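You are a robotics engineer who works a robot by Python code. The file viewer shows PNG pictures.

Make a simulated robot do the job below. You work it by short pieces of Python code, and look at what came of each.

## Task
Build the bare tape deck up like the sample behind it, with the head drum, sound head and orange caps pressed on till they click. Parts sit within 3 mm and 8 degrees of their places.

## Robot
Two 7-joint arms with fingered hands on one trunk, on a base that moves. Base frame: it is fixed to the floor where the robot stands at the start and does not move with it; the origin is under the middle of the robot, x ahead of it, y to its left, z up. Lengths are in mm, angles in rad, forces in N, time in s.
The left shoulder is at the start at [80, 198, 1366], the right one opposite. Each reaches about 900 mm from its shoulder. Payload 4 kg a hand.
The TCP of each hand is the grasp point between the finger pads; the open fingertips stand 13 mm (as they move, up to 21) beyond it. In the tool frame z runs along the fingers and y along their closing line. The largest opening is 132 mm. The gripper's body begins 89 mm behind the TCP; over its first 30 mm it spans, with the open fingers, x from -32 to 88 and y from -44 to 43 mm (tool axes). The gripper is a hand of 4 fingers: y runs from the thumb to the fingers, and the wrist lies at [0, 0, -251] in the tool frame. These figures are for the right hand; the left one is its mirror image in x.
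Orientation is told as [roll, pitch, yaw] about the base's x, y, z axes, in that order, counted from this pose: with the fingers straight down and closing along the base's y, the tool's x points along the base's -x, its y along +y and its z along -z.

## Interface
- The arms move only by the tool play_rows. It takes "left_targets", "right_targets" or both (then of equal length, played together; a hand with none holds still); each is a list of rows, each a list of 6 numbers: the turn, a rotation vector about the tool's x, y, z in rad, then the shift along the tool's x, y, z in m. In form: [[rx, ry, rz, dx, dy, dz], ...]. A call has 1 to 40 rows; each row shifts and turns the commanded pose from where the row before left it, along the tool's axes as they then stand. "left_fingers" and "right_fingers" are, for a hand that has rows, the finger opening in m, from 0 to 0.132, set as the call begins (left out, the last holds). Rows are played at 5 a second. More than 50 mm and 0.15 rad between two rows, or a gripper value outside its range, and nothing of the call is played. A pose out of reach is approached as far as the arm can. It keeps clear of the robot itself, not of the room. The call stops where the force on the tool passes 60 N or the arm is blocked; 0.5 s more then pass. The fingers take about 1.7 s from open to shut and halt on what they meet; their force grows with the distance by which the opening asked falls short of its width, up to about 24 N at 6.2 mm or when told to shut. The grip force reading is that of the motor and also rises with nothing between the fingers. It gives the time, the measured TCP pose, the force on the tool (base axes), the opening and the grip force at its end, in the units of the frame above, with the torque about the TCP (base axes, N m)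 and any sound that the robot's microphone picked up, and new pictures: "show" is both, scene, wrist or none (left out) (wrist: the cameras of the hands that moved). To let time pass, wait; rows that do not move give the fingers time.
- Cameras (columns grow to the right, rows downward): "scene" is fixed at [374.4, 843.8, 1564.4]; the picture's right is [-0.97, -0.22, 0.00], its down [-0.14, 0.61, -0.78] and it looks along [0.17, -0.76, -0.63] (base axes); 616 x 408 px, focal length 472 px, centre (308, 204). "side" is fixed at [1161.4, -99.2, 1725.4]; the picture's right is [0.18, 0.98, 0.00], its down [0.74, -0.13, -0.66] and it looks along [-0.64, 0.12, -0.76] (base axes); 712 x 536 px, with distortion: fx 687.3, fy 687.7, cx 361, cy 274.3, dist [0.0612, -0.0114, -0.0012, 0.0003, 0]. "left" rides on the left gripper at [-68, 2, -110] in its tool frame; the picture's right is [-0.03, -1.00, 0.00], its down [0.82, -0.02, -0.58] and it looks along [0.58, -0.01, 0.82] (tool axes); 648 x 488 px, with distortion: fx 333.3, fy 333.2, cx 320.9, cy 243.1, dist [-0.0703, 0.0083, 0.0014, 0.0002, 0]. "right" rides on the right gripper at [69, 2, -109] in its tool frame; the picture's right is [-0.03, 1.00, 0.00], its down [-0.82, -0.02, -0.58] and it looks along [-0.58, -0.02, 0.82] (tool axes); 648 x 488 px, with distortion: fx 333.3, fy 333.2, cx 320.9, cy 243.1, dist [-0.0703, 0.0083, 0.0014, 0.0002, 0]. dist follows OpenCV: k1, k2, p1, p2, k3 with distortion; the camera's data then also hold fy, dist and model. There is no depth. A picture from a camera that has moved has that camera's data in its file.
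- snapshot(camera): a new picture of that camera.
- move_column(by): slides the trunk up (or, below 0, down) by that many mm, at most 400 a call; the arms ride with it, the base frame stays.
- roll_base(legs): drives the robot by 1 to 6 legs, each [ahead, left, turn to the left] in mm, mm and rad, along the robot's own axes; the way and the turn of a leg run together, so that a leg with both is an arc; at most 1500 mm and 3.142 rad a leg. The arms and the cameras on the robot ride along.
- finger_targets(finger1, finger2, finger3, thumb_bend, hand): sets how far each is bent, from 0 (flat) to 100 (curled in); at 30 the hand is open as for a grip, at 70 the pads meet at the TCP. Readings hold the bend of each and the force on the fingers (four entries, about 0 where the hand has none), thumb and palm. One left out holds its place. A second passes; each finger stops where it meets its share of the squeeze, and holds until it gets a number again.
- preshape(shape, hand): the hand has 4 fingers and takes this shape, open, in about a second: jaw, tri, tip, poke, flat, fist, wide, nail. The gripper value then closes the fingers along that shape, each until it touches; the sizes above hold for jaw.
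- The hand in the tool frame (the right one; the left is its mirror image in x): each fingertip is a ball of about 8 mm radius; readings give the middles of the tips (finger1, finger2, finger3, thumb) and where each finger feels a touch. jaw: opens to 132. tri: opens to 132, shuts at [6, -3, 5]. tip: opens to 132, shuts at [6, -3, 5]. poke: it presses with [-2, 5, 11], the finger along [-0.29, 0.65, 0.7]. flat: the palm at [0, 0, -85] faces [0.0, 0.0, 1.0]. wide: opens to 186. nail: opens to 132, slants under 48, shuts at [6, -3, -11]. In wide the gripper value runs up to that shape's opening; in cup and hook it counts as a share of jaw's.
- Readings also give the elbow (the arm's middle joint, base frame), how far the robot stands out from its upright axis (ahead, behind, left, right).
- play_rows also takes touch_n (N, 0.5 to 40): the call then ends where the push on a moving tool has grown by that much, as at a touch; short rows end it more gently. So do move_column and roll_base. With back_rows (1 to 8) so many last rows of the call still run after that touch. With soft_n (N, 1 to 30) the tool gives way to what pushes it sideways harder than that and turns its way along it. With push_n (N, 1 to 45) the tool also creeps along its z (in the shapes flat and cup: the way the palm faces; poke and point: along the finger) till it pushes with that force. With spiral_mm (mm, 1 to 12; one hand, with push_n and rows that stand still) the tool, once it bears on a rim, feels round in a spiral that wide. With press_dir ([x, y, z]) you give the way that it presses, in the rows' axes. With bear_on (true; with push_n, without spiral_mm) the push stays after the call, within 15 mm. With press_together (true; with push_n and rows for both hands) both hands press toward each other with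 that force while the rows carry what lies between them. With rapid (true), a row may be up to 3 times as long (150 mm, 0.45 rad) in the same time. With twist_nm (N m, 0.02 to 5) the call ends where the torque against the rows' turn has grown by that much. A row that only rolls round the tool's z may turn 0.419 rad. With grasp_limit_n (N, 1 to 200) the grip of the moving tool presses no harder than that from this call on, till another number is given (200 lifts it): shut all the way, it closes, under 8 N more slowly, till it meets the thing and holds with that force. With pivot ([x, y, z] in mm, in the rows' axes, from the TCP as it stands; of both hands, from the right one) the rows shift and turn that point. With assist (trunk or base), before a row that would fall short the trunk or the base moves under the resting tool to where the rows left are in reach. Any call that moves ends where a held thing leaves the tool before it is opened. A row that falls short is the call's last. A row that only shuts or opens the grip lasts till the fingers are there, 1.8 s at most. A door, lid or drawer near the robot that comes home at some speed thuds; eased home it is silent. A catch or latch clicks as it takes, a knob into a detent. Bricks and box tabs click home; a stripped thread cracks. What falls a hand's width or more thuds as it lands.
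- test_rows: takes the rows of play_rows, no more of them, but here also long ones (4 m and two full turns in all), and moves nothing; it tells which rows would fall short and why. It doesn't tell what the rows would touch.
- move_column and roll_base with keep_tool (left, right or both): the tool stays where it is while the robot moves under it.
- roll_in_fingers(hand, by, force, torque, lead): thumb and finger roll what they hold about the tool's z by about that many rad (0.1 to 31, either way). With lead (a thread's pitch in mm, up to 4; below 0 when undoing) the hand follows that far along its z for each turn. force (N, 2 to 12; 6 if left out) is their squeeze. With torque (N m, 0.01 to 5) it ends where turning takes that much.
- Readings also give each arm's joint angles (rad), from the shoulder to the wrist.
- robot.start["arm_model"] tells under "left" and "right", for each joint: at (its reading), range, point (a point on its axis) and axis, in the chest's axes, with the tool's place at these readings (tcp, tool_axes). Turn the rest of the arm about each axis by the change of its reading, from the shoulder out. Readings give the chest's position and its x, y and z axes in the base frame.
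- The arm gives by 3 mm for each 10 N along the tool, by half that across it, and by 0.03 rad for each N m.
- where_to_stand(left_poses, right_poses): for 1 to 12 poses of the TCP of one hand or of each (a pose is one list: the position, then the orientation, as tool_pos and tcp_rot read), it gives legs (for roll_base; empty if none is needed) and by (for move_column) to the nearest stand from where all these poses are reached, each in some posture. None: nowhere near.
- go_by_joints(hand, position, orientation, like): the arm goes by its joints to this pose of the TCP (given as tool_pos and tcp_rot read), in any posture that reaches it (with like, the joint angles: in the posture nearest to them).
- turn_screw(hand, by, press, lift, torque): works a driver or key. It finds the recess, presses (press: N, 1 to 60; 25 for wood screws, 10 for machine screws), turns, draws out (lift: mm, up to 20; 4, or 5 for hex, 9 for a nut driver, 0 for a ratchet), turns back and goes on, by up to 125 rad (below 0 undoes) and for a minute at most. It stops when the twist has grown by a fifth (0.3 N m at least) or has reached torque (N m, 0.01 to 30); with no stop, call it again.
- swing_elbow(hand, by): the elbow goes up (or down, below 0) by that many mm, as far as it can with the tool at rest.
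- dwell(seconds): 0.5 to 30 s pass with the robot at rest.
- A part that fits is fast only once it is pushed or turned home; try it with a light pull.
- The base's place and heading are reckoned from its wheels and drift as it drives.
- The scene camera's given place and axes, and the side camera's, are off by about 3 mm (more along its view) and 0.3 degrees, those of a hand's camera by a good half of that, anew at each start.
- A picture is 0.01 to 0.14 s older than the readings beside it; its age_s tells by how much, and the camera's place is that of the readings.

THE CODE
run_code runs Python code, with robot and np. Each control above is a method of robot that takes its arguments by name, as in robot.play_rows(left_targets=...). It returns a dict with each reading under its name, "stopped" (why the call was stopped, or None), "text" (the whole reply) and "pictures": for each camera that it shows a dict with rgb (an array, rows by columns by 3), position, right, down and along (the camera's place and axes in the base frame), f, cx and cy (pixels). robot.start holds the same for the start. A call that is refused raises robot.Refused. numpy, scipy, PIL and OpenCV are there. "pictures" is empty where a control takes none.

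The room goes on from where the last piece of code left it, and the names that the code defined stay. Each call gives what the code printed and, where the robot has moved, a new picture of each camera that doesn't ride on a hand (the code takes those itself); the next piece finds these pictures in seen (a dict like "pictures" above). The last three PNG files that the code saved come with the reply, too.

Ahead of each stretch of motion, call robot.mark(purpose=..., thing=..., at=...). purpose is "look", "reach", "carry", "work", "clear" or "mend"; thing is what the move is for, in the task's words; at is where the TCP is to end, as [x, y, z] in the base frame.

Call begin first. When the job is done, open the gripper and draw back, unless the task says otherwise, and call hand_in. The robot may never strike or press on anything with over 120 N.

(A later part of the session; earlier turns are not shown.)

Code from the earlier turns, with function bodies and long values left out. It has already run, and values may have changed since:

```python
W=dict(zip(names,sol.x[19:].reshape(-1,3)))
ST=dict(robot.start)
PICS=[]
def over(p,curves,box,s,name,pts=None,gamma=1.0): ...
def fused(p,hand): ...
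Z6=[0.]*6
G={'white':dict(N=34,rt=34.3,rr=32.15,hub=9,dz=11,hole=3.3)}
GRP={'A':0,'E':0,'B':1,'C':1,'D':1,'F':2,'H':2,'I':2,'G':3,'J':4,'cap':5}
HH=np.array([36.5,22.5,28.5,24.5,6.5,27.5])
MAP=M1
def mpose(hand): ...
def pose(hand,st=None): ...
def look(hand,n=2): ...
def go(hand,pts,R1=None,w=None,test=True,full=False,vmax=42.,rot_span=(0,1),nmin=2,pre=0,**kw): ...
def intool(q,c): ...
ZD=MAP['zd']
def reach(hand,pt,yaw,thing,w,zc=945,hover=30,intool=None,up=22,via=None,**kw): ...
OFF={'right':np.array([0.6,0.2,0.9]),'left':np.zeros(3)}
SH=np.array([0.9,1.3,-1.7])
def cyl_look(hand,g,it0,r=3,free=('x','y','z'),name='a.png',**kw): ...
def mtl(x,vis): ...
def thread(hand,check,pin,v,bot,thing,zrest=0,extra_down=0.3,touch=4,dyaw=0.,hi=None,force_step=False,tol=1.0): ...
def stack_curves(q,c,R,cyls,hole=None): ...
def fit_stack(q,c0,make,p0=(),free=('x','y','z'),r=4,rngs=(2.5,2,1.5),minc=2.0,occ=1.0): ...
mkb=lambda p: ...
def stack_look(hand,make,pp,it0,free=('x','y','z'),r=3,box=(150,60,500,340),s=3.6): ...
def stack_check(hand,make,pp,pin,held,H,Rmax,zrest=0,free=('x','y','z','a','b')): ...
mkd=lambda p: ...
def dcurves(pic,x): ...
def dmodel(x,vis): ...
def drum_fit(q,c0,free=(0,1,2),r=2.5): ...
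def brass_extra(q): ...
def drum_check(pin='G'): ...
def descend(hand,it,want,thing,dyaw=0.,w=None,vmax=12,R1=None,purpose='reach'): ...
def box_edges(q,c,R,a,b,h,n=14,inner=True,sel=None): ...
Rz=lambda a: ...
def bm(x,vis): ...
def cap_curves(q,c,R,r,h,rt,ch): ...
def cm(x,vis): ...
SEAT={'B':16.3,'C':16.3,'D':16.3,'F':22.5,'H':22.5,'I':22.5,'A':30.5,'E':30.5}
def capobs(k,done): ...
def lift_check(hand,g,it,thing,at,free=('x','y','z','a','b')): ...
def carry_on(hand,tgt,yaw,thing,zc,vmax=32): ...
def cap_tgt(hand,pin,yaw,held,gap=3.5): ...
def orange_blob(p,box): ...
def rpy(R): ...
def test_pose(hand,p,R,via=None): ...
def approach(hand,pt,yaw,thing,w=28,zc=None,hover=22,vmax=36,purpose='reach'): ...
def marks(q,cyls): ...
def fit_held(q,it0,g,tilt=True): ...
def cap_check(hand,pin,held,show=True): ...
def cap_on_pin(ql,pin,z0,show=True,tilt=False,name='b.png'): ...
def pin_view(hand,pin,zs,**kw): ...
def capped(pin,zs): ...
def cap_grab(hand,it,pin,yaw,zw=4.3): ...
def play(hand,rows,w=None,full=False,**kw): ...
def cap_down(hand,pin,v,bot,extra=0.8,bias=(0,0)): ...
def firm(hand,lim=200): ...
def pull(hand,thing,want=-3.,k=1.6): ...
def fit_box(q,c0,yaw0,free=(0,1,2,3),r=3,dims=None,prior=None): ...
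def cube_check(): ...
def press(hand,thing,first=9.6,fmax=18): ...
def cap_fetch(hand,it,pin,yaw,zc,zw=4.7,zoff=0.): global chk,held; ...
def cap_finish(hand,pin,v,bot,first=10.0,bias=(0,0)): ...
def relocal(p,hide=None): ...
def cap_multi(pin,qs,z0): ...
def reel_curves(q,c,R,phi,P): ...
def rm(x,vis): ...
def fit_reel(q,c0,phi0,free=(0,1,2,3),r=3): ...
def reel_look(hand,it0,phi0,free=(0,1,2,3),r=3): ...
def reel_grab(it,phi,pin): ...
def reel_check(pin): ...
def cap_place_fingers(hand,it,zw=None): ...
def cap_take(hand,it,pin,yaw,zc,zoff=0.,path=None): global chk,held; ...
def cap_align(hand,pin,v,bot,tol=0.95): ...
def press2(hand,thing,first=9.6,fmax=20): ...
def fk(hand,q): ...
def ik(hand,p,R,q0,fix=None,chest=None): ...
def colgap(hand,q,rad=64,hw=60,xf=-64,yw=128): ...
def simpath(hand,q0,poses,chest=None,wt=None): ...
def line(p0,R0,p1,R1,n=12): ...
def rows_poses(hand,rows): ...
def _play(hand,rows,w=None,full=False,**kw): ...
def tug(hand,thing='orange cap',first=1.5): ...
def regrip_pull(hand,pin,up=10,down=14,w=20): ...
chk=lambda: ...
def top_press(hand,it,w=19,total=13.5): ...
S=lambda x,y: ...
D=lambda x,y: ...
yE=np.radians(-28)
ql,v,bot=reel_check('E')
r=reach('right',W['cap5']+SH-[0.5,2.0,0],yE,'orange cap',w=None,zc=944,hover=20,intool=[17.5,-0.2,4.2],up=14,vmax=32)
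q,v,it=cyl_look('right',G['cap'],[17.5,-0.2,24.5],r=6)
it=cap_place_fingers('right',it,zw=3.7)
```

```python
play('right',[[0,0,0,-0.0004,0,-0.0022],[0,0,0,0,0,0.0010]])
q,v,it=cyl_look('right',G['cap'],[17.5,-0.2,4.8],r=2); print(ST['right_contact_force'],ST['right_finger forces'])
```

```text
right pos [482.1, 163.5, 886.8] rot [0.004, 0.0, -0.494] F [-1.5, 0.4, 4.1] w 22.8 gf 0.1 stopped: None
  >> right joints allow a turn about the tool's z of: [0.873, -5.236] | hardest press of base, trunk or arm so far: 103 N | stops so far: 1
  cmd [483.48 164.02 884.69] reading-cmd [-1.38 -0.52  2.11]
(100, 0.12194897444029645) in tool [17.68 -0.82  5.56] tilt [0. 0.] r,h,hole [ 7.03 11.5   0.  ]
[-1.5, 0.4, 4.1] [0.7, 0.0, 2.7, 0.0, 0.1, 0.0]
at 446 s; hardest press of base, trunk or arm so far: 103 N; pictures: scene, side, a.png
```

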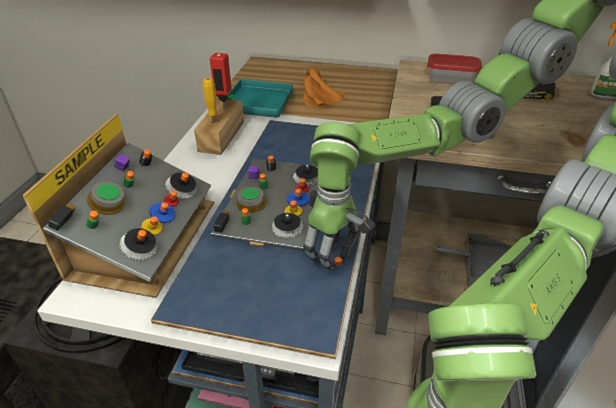

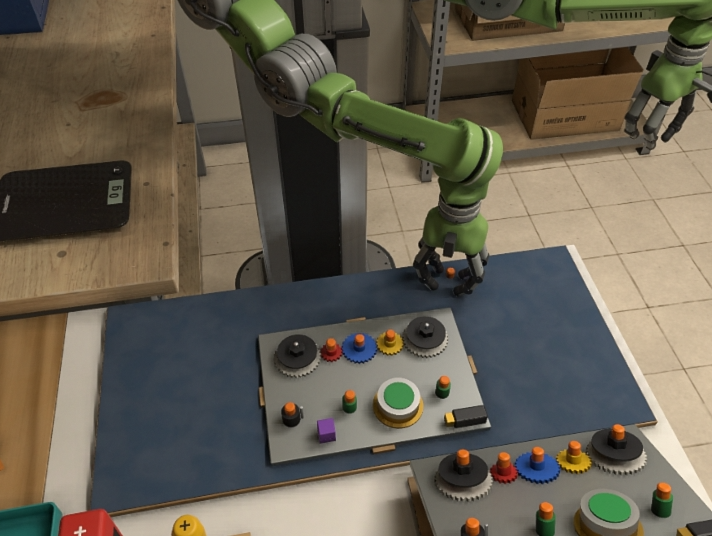

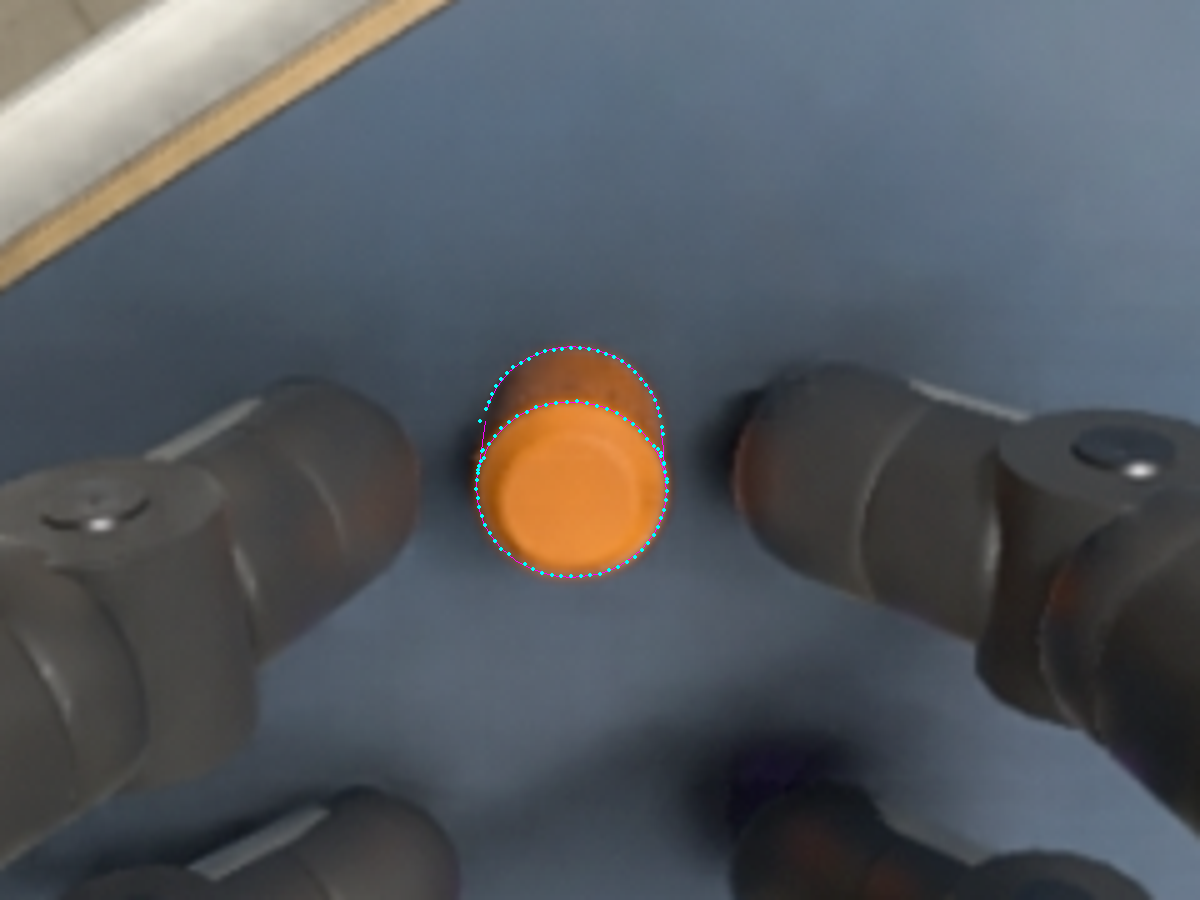

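```python
play('right',[[0,-0.035,0,0.0003,0,0.0003]])
q,v,it=cyl_look('right',G['cap'],[17.6,-0.6,4.8],r=2,free=('x','y','z','a','b')); print(ST['right_contact_force'],ST['right_finger forces'])
if abs(it[0]-17.7)<1.0 and it[2]<5.3:
    r=play('right',[Z6]*6,w=0,grasp_limit_n=4); ff=ST['right_finger forces']; print(ST['right_fingertips'],ff,r.get('right_touch'))
    if min(ff[0],ff[4])>1.8:
        q,v,it2=lift_check('right',G['cap'],it,'orange cap',cap_tgt('right','E',yE,it)); print(ST['right_fingertips'])
```

```text
right pos [481.0, 165.3, 887.0] rot [0.006, -0.034, -0.492] F [-2.2, 0.1, 4.0] w 23.2 gf 0.0 stopped: None
  >> right joints allow a turn about the tool's z of: [0.873, -5.236] | hardest press of base, trunk or arm so far: 103 N | stops so far: 1
  cmd [483.22 164.16 884.39] reading-cmd [-2.22  1.14  2.61]
(100, 0.12831460274027628) in tool [17.63 -1.35  4.99] tilt [-0.29 -0.26] r,h,hole [ 7.03 11.5   0.  ]
[-2.2, 0.1, 4.0] [1.4, 0.1, 0.1, 0.1, 2.3, 0.0]
right pos [481.3, 164.9, 886.3] rot [0.002, -0.033, -0.487] F [-1.0, -2.6, 4.6] w 7.8 gf 3.8 stopped: None
  >> right joints allow a turn about the tool's z of: [0.873, -5.236] | hardest press of base, trunk or arm so far: 103 N | stops so far: 1
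  cmd [483.22 164.16 884.39] reading-cmd [-1.92  0.74  1.91]
[[18.3, 11.1, 5.3], [-18.3, 6.2, 5.7], [-17.7, -6.2, 4.5], [18.9, -15.3, 5.4]] [4.0, 0.0, 0.1, 0.0, 7.9, 0.0] [[18.9, 5.4, 7.0], None, None, [22.3, -13.8, 10.2]]
right pos [483.1, 165.5, 896.9] rot [0.002, -0.034, -0.491] F [-0.5, -0.4, 0.6] w 7.9 gf 3.7 stopped: None
  >> right joints allow a turn about the tool's z of: [0.873, -5.236] | hardest press of base, trunk or arm so far: 103 N | stops so far: 1
  cmd [482.85 164.36 896.38] reading-cmd [0.25 1.14 0.52]
[3.9, 0.0, 0.1, 0.0, 3.9, 0.1] [[18.1, 4.4, 5.2], None, None, [20.2, -9.2, 5.6]]
(59, 0.08866481623454366) in tool [18.13 -1.62  5.24] tilt [ 0.25 -0.15] r,h,hole [ 7.03 11.5   0.  ]
[[18.3, 11.1, 5.3], [-18.3, 6.2, 5.7], [-17.6, -5.9, 4.0], [18.5, -15.4, 4.9]]
at 450 s; hardest press of base, trunk or arm so far: 103 N; pictures: scene, side, a.png
```

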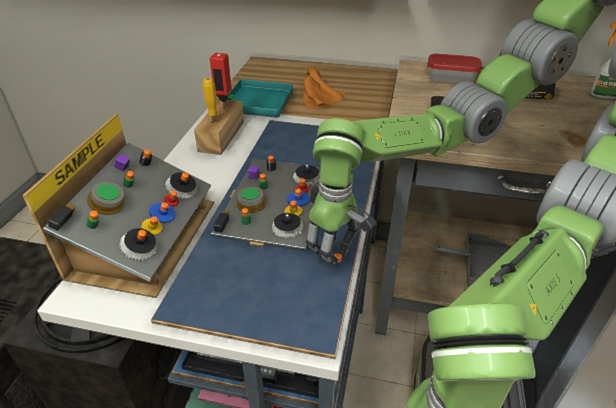

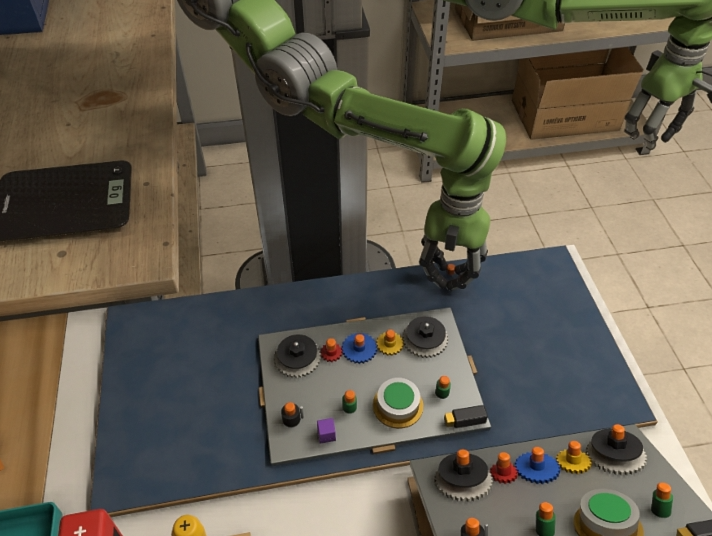

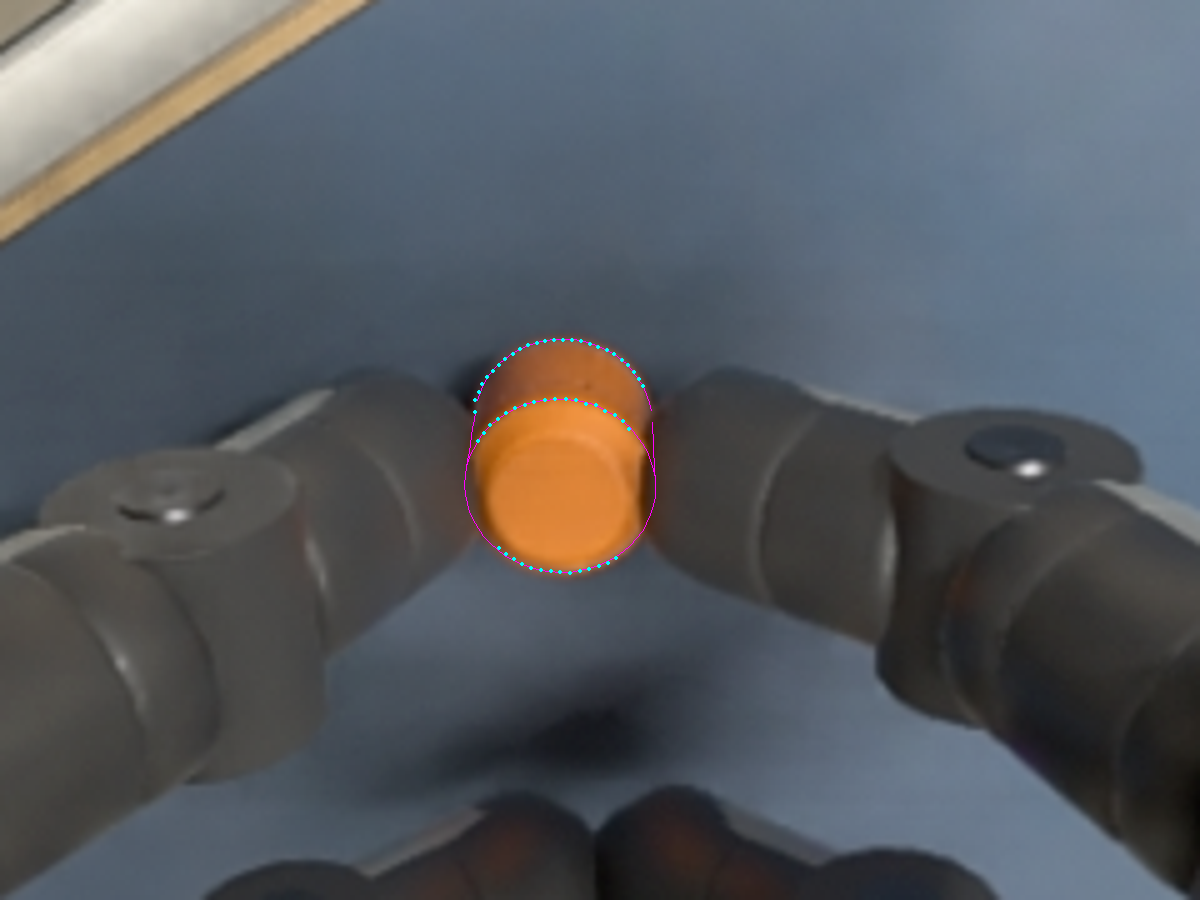

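```python
qq=fused(PICS[-1],'right'); v,cs,pts,st=fit_held(qq,[it2[0],it2[1],4.4],G['cap']); held=intool(qq,v); print(held,v[3:5]*57.3)
p0,R0=pose('right'); OFF['right']=np.array([0.0,2.2,0.3])
tgt=np.r_[MAP['xy']['E'],ZD+37+3.0+11.5]-OFF['right']-R0@held; d=tgt-p0; d[2]=0; u=d/np.linalg.norm(d)
robot.mark(purpose='carry',thing='orange cap',at=list(tgt))
a=p0+u*14; a[2]=922; a2=p0+u*48; a2[2]=942; b=tgt-u*28; b[2]=944
r=go('right',[a,a2,b,tgt+[0,0,3]-u*3,tgt],vmax=22)
chk=lambda:cap_check('right','E',held)
print(ST['right_finger forces'],r.get('right_touch'))
if not r['stopped']: ql,v,bot=chk()
```

```text
[18.51 -1.53  4.4 ] [-0.16 -0.11]
right pos [605.4, 91.2, 935.9] rot [0.0, -0.034, -0.491] F [0.2, -0.8, -0.3] w 7.9 gf 3.9 stopped: None
  >> right joints allow a turn about the tool's z of: [1.047, -5.061] | hardest press of base, trunk or arm so far: 103 N | stops so far: 1
  cmd [605.44  92.32 936.78] reading-cmd [-0.04 -1.12 -0.88]
[3.9, 0.0, 0.1, 0.1, 3.9, 0.0] [[18.3, 4.9, 5.0], None, None, [18.7, -8.5, 4.9]]
loc [-1.14  1.92 -1.17] [ 0.47 -2.26 -1.94] (472, 0.2051953217766086) {'A': [0.03, 0.01, 0.33], 'C': [0.42, -0.0, -0.39], 'D': [0.44, -0.09, -0.3], 'E': [0.08, 0.09, 0.08], 'Fr': [0.07, -0.02, -0.0], 'Gd': [-0.1, 0.39, -0.02], 'Hc': [0.05, 0.06, 0.0]}
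cap [587.72 100.65 931.56] tilt deg [ 0.37 -0.09] dr -0.03 (62, 0.09718285135358952) in tool [18.42 -1.53  4.4 ] tool-cmd [-0.93  1.04 -0.13]
pin - bore(bottom) [0.78 1.06] (top) [0.8  1.13] gap to pin top 2.32 to seat 8.52
at 453 s; hardest press of base, trunk or arm so far: 103 N; pictures: scene, side, a.png
```

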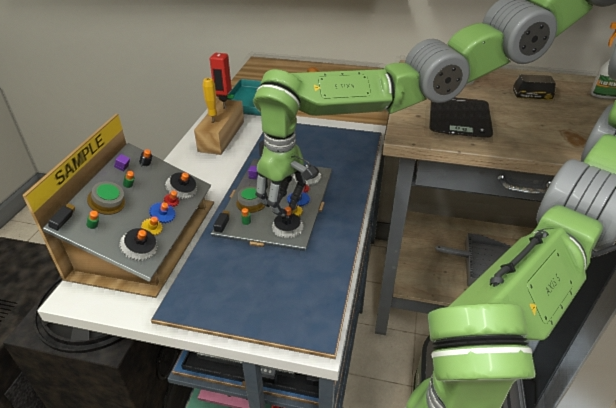

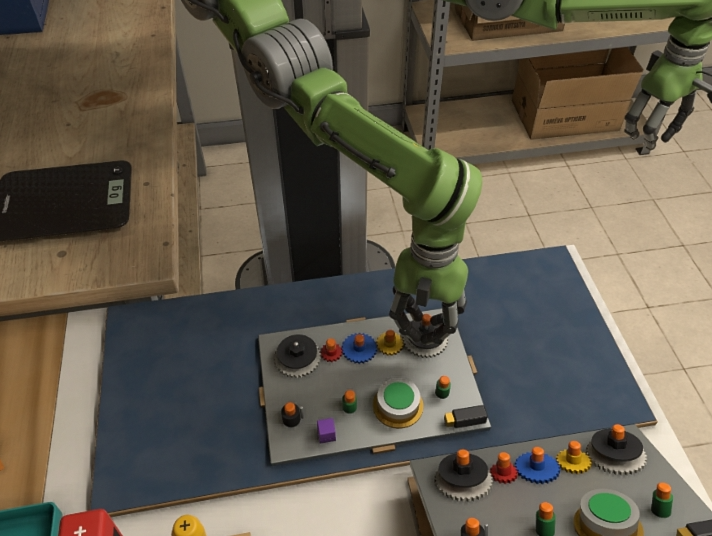

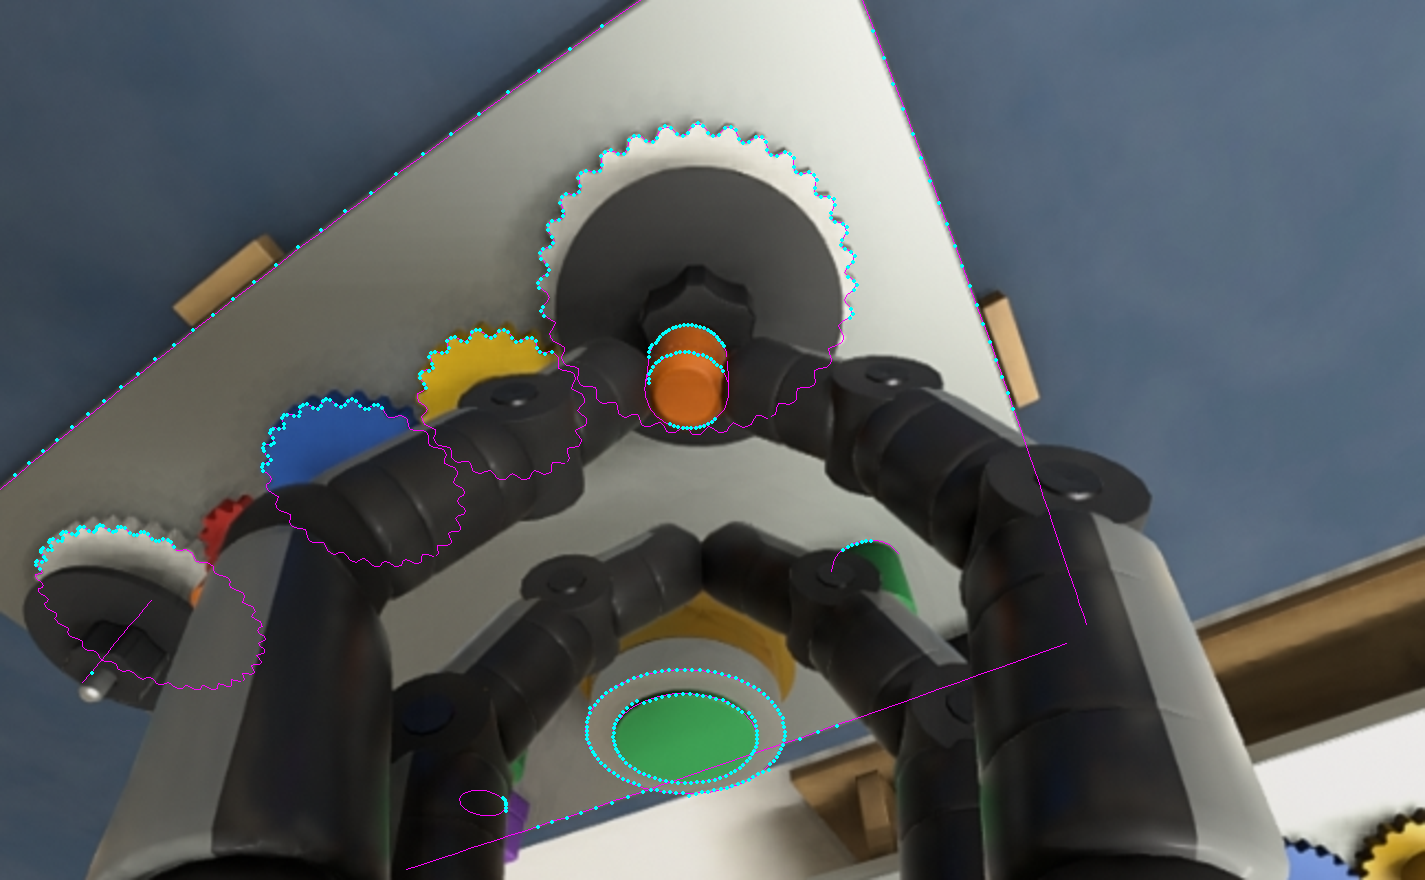

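```python
v,bot,ok=cap_align('right','E',v,bot)
if ok:
    r=cap_down('right','E',v,bot,extra=0.0)
    ql,v,bot=chk(); gap=bot[2]-ZD-HH[GRP['E']]
    if gap<-3.5 and np.linalg.norm(MAP['xy']['E']-v[:2])<1.4:
        ok=top_press('right',intool(ql,v)+[0,0,max(0,bot[2]-ZD-SEAT['E'])],w=20); print('snap',ok)
q=look('right'); over(fused(q,'right'),[],(230,90,410,250),6,'c.png',gamma=0.7)
```

```text
right pos [605.2, 93.0, 937.1] rot [0.002, -0.034, -0.491] F [0.5, -0.2, 0.3] w 7.9 gf 4.3 stopped: None
  >> right joints allow a turn about the tool's z of: [1.047, -5.061] | hardest press of base, trunk or arm so far: 103 N | stops so far: 1
  cmd [606.03  93.13 936.55] reading-cmd [-0.83 -0.13  0.55]
loc [-0.09  2.03 -0.94] [ 0.38 -2.67 -1.19] (468, 0.21723544183536442) {'A': [0.07, -0.02, -0.17], 'C': [0.47, 0.03, 0.26], 'D': [0.43, -0.08, -0.21], 'E': [0.07, 0.1, 0.05], 'Fr': [0.09, -0.08, -0.04], 'Gd': [-0.11, 0.47, -1.55]}
cap [588.35 102.45 931.51] tilt deg [ 0.39 -0.09] dr -0.03 (62, 0.08260068005508334) in tool [18.41 -1.53  4.4 ] tool-cmd [-0.89  2.05  0.03]
pin - bore(bottom) [ 0.16 -0.75] (top) [ 0.17 -0.67] gap to pin top 2.28 to seat 8.48
right pos [606.2, 91.7, 929.1] rot [0.0, -0.034, -0.493] F [-0.4, -0.5, 0.5] w 7.8 gf 3.8 stopped: None
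  >> right joints allow a turn about the tool's z of: [1.047, -5.061] | hardest press of base, trunk or arm so far: 103 N | stops so far: 1
  cmd [606.15  92.62 928.07] reading-cmd [ 0.05 -0.92  1.03]
[4.2, 0.0, 0.0, 0.0, 3.7, 0.0] [[17.8, 6.1, 4.9], None, None, [19.2, -7.9, 4.6]] None
loc [-1.09  1.45 -1.6 ] [ 0.29 -2.58 -1.21] (482, 0.23739269710879204) {'A': [0.02, -0.0, 0.25], 'B': [0.05, 0.03, 0.63], 'C': [0.41, -0.01, -0.17], 'D': [0.46, -0.06, -0.2], 'E': [0.11, 0.13, -0.03], 'Fr': [0.07, -0.12, -0.08], 'Gd': [-0.13, 0.41, -1.08], 'Hr': [0.03, 0.0, 0.0]}
cap [588.59 101.49 923.13] tilt deg [-0.83 -3.  ] dr -0.01 (59, 0.08474298575062933) in tool [18.18 -1.    4.4 ] tool-cmd [-1.23  1.21  0.13]
pin - bore(bottom) [-0.67  0.46] (top) [-0.07  0.29] gap to pin top -6.08 to seat 0.12
right pos [603.7, 93.7, 944.6] rot [0.002, -0.034, -0.491] F [-0.7, -0.1, -0.4] w 19.6 gf 0.2 stopped: None
  >> right joints allow a turn about the tool's z of: [1.047, -5.061] | hardest press of base, trunk or arm so far: 103 N | stops so far: 1
  cmd [605.14  92.25 944.54] reading-cmd [-1.44  1.45  0.06]
None
(103, 0.08137805639767566) in tool [17.28 -1.18 21.59] tilt [0. 0.] r,h,hole [ 7.03 11.5   0.  ]
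right pos [605.3, 91.9, 939.2] rot [0.01, -0.033, -0.49] F [-1.1, -0.5, 11.6] w 0.0 gf 6.3 stopped: None
  >> right joints allow a turn about the tool's z of: [1.047, -5.061] | heard: snap | hardest press of base, trunk or arm so far: 103 N | stops so far: 1
  cmd [604.99  91.39 931.36] reading-cmd [0.31 0.51 7.84]
[0.1, 0.0, 0.1, 0.0, 0.1, 0.1] None snap [[18.1, 5.7, 4.2], [-18.2, 5.8, 5.1], [-18.0, -6.6, 5.6], [18.3, -5.0, 5.6]]
snap True
at 461 s; hardest press of base, trunk or arm so far: 103 N; pictures: scene, side, a.png, b.png, c.png
```

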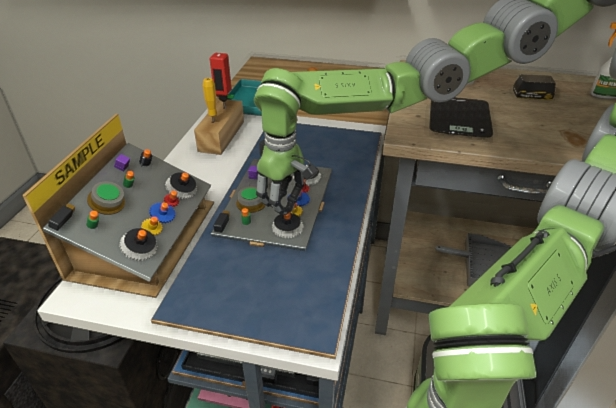

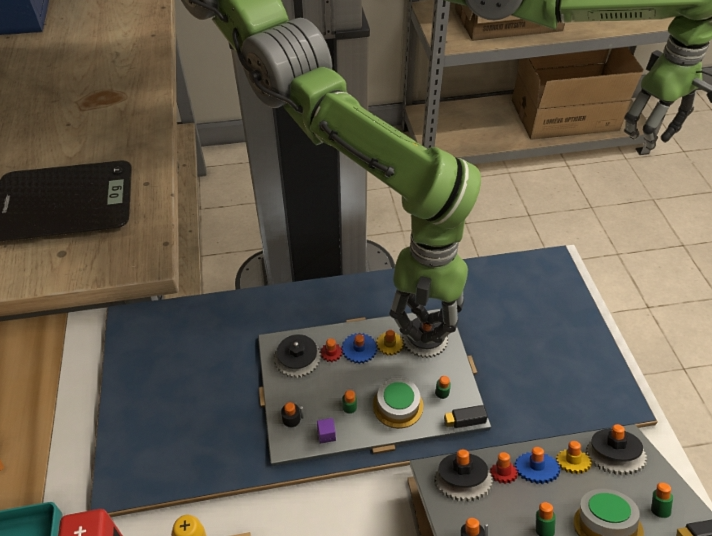

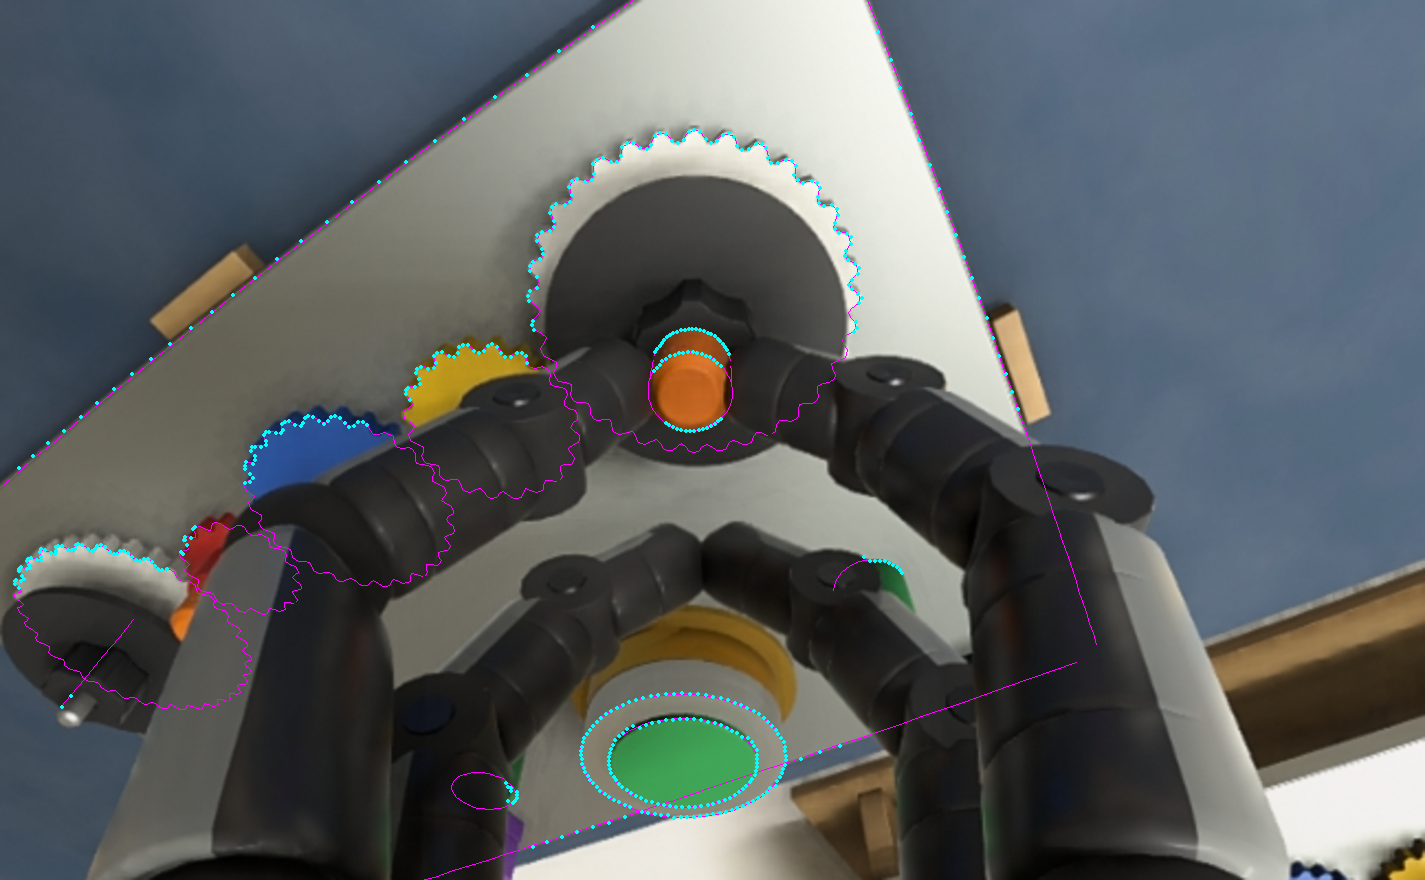

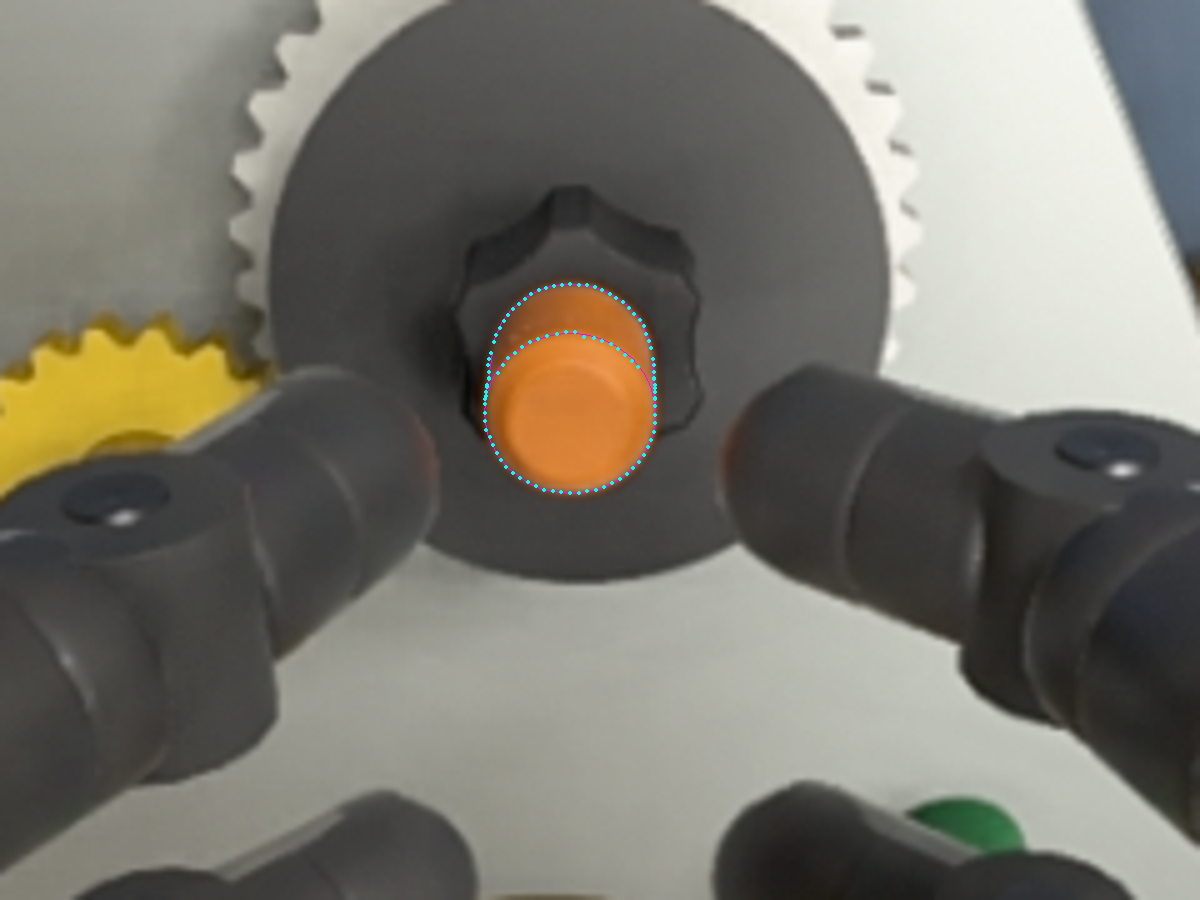

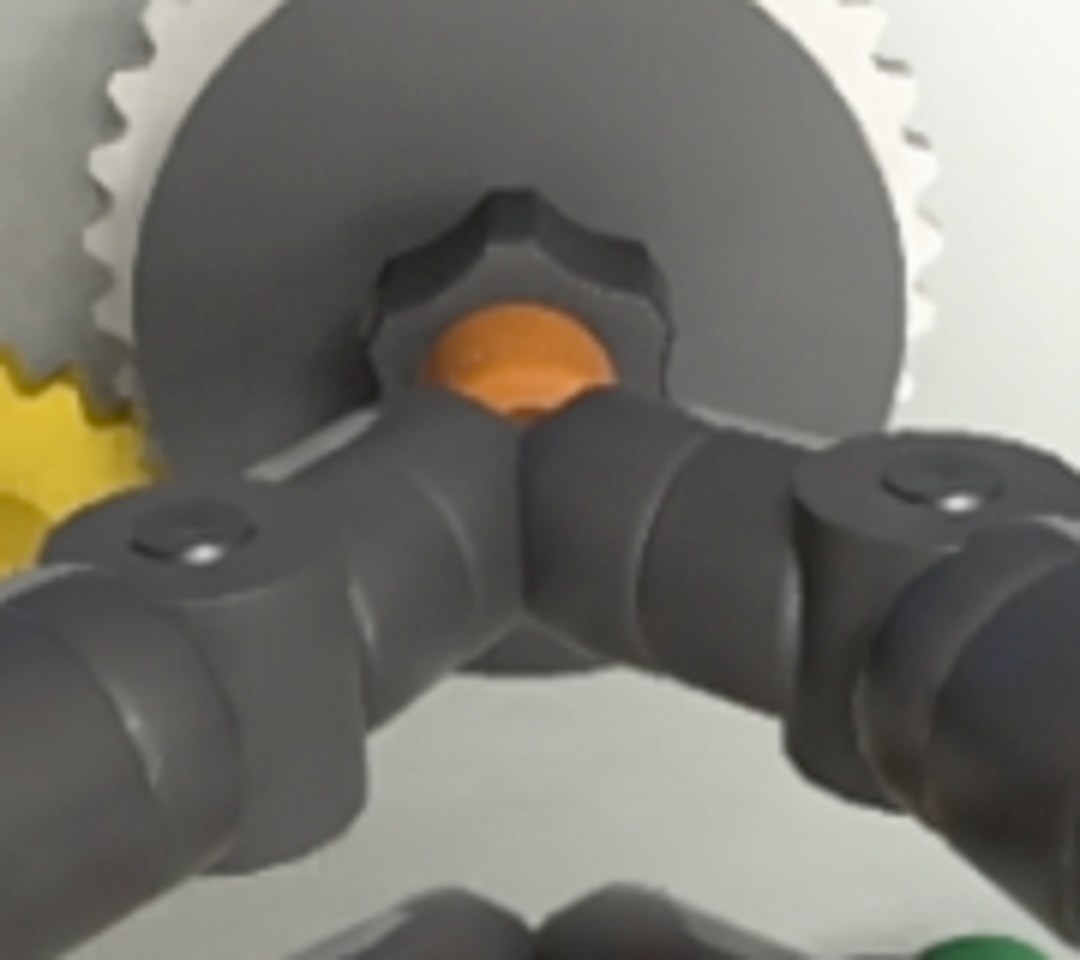

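```python
ok=regrip_pull('right','E',up=9.5,down=13.2,w=21); print(ok)
ql,x=pin_view('right','E',42,name='a.png')
```

```text
right pos [603.7, 92.1, 941.7] rot [0.005, -0.035, -0.49] F [0.4, 0.0, -0.8] w 0.0 gf 14.7 stopped: None
  >> right joints allow a turn about the tool's z of: [1.047, -5.061] | hardest press of base, trunk or arm so far: 103 N | stops so far: 1
  cmd [604.99  91.39 940.86] reading-cmd [-1.29  0.71  0.84]
right pos [602.8, 89.3, 929.8] rot [0.005, -0.035, -0.49] F [0.3, -0.7, -0.3] w 22.1 gf 0.2 stopped: None
  >> right joints allow a turn about the tool's z of: [1.047, -5.061] | hardest press of base, trunk or arm so far: 103 N | stops so far: 1
  cmd [604.99  91.39 927.66] reading-cmd [-2.19 -2.09  2.14]
[0.0, 0.0, 0.0, 0.1, 0.0, 0.1] None
(101, 0.11007887145323039) in tool [16.91  2.13  6.84] tilt [0. 0.] r,h,hole [ 7.03 11.5   0.  ]
not centred
None
loc [-0.17  2.56 -1.48] [ 0.29 -2.5  -2.08] (455, 0.24232951200135702) {'A': [0.0, 0.04, -0.24], 'C': [0.41, -0.0, 0.16], 'D': [0.46, -0.06, 0.03], 'E': [0.13, 0.03, -0.04], 'Gd': [-0.09, 0.28, -1.33], 'Hc': [0.11, 0.05, -0.0], 'Hr': [0.05, 0.04, -0.0]}
tool [603.01  91.86 928.99] tool-cmd [-1.98  0.47  1.33]
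cap shoulder over deck 42.03 bottom 30.53 dxy [0.31 0.09] tilt [ 0.09 -0.5 ] (101, 0.20743372540613145) in tool [17.45  2.08  5.81]
at 465 s; hardest press of base, trunk or arm so far: 103 N; pictures: scene, side, b.png, a.png
```

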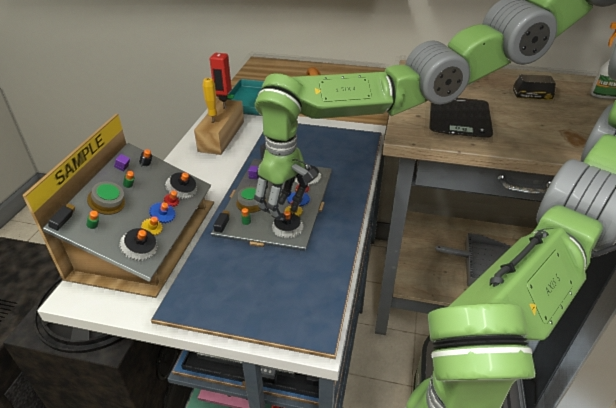

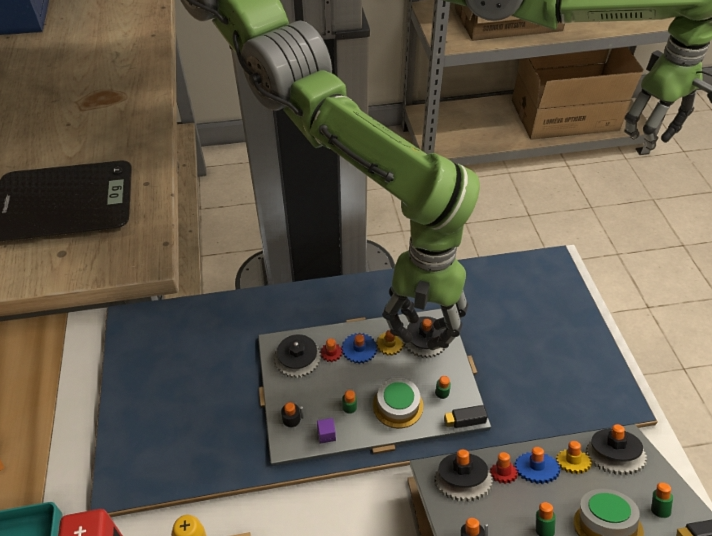

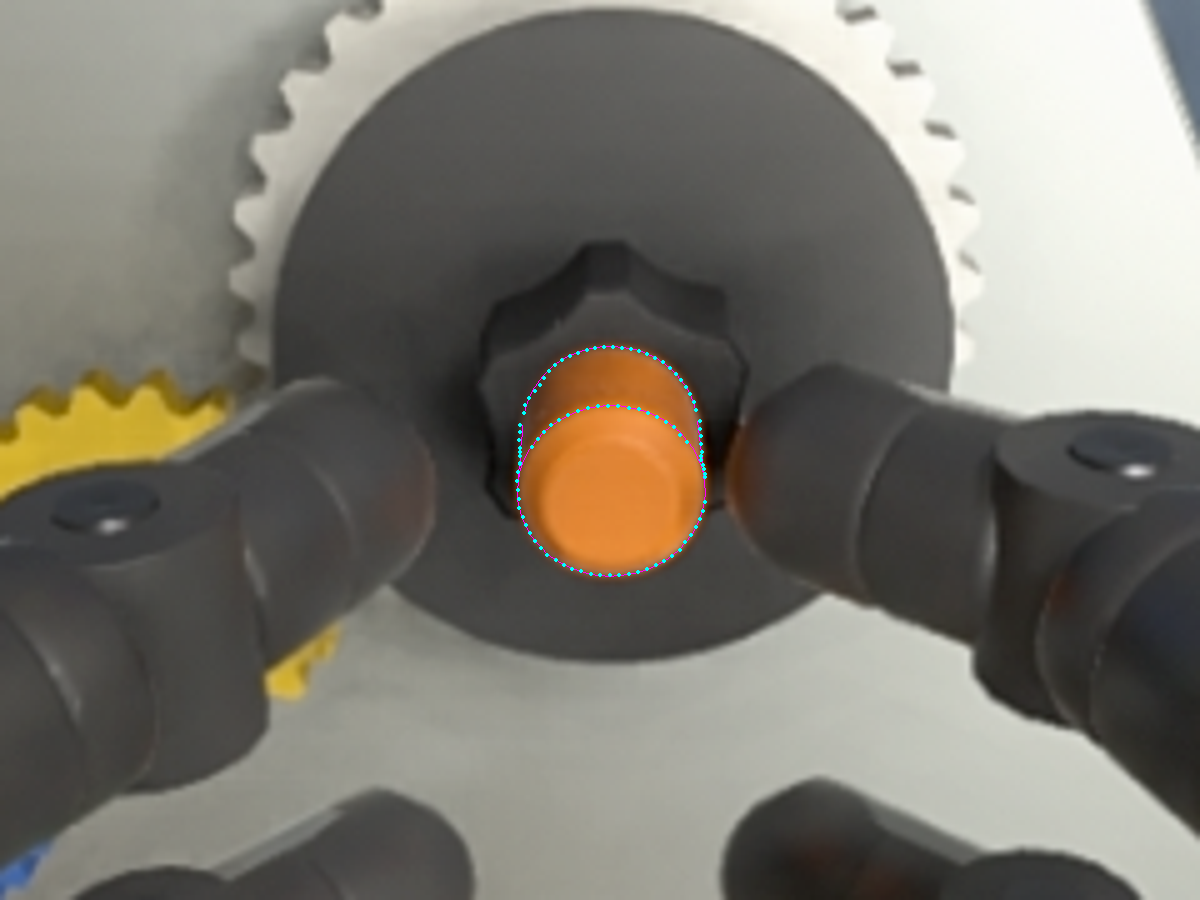

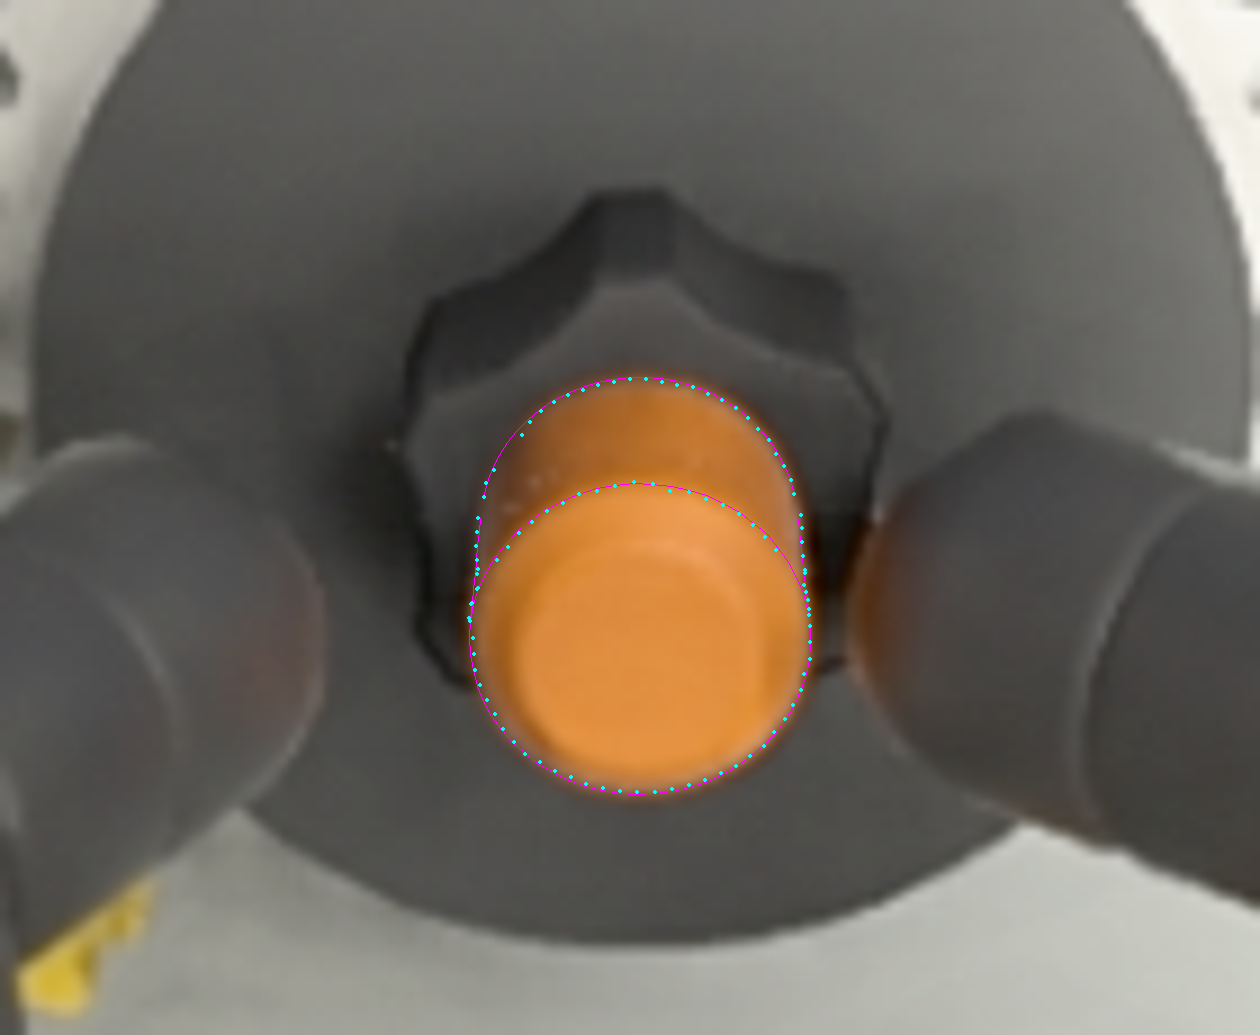

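```python
robot.mark(purpose='work',thing='orange cap',at=list(mpose('right')[0]))
play('right',[[0,0,0,-0.0003,0.0014,0.0013]])
r=play('right',[Z6]*5,w=0,grasp_limit_n=10); print(ST['right_finger forces'],r.get('right_touch'),r.get('right_mean force'),r.get('heard'))
ok=tug('right',first=1.2) if not r.get('heard') else False; print(ok)
ql,x=pin_view('right','E',42,name='a.png')
```

```text
right pos [605.0, 91.6, 926.9] rot [0.003, -0.035, -0.49] F [-0.6, -0.4, 0.2] w 22.1 gf 0.1 stopped: None
  >> right joints allow a turn about the tool's z of: [1.047, -5.061] | hardest press of base, trunk or arm so far: 103 N | stops so far: 1
  cmd [605.96  92.46 926.37] reading-cmd [-0.96 -0.86  0.53]
right pos [604.9, 91.7, 926.8] rot [0.005, -0.035, -0.49] F [0.6, 0.1, -0.1] w 7.4 gf 10.1 stopped: None
  >> right joints allow a turn about the tool's z of: [1.047, -5.061] | hardest press of base, trunk or arm so far: 103 N | stops so far: 1
  cmd [605.96  92.46 926.37] reading-cmd [-1.06 -0.76  0.43]
[9.0, 0.0, 0.1, 0.1, 8.6, 0.0] [[17.5, 7.2, 5.2], None, None, [17.2, -7.5, 4.6]] [-0.13, 0.09, -0.06] None
right pos [605.5, 92.5, 927.4] rot [0.003, -0.035, -0.49] F [-0.8, -0.5, -0.6] w 6.5 gf 5.3 stopped: None
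  >> right joints allow a turn about the tool's z of: [1.047, -5.061] | hardest press of base, trunk or arm so far: 103 N | stops so far: 1
  cmd [605.92  92.48 927.57] reading-cmd [-0.42  0.02 -0.17]
[4.1, 0.1, 0.0, 0.0, 4.8, 0.1] [-0.1, -0.74, -0.47] None
right pos [605.2, 92.9, 927.9] rot [0.003, -0.035, -0.49] F [-0.6, -0.6, -1.8] w 6.0 gf 6.0 stopped: None
  >> right joints allow a turn about the tool's z of: [1.047, -5.061] | hardest press of base, trunk or arm so far: 103 N | stops so far: 1
  cmd [605.9   92.49 928.17] reading-cmd [-0.7   0.41 -0.27]
[5.3, 0.0, 0.0, 0.0, 5.9, 0.1] [-0.37, -1.5, -0.38] None
right pos [604.7, 93.0, 928.4] rot [0.005, -0.035, -0.49] F [-0.4, -0.2, -2.8] w 6.2 gf 9.9 stopped: None
  >> right joints allow a turn about the tool's z of: [1.047, -5.061] | hardest press of base, trunk or arm so far: 103 N | stops so far: 1
  cmd [605.88  92.5  928.77] reading-cmd [-1.18  0.5  -0.37]
[8.1, 0.1, 0.0, 0.0, 8.5, 0.0] [-0.31, -0.24, -3.04] None
True
loc [-0.09  1.67 -0.87] [-0.38 -2.56 -0.93] (464, 0.23009799206353376) {'A': [0.01, 0.03, 0.11], 'C': [0.4, -0.02, -0.02], 'D': [0.44, -0.08, -0.15], 'E': [0.06, 0.11, 0.04], 'Fr': [0.07, -0.11, -0.07], 'Gd': [-0.11, 0.37, 1.15], 'Hr': [0.03, 0.01, 0.0]}
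tool [604.53  94.03 928.28] tool-cmd [-1.35  1.52 -0.49]
cap shoulder over deck 41.95 bottom 30.45 dxy [0.23 0.08] tilt [ 0.04 -0.44] (55, 0.20362696790679352) in tool [17.81 -0.57  5.12]
at 471 s; hardest press of base, trunk or arm so far: 103 N; pictures: scene, side, a.png
```

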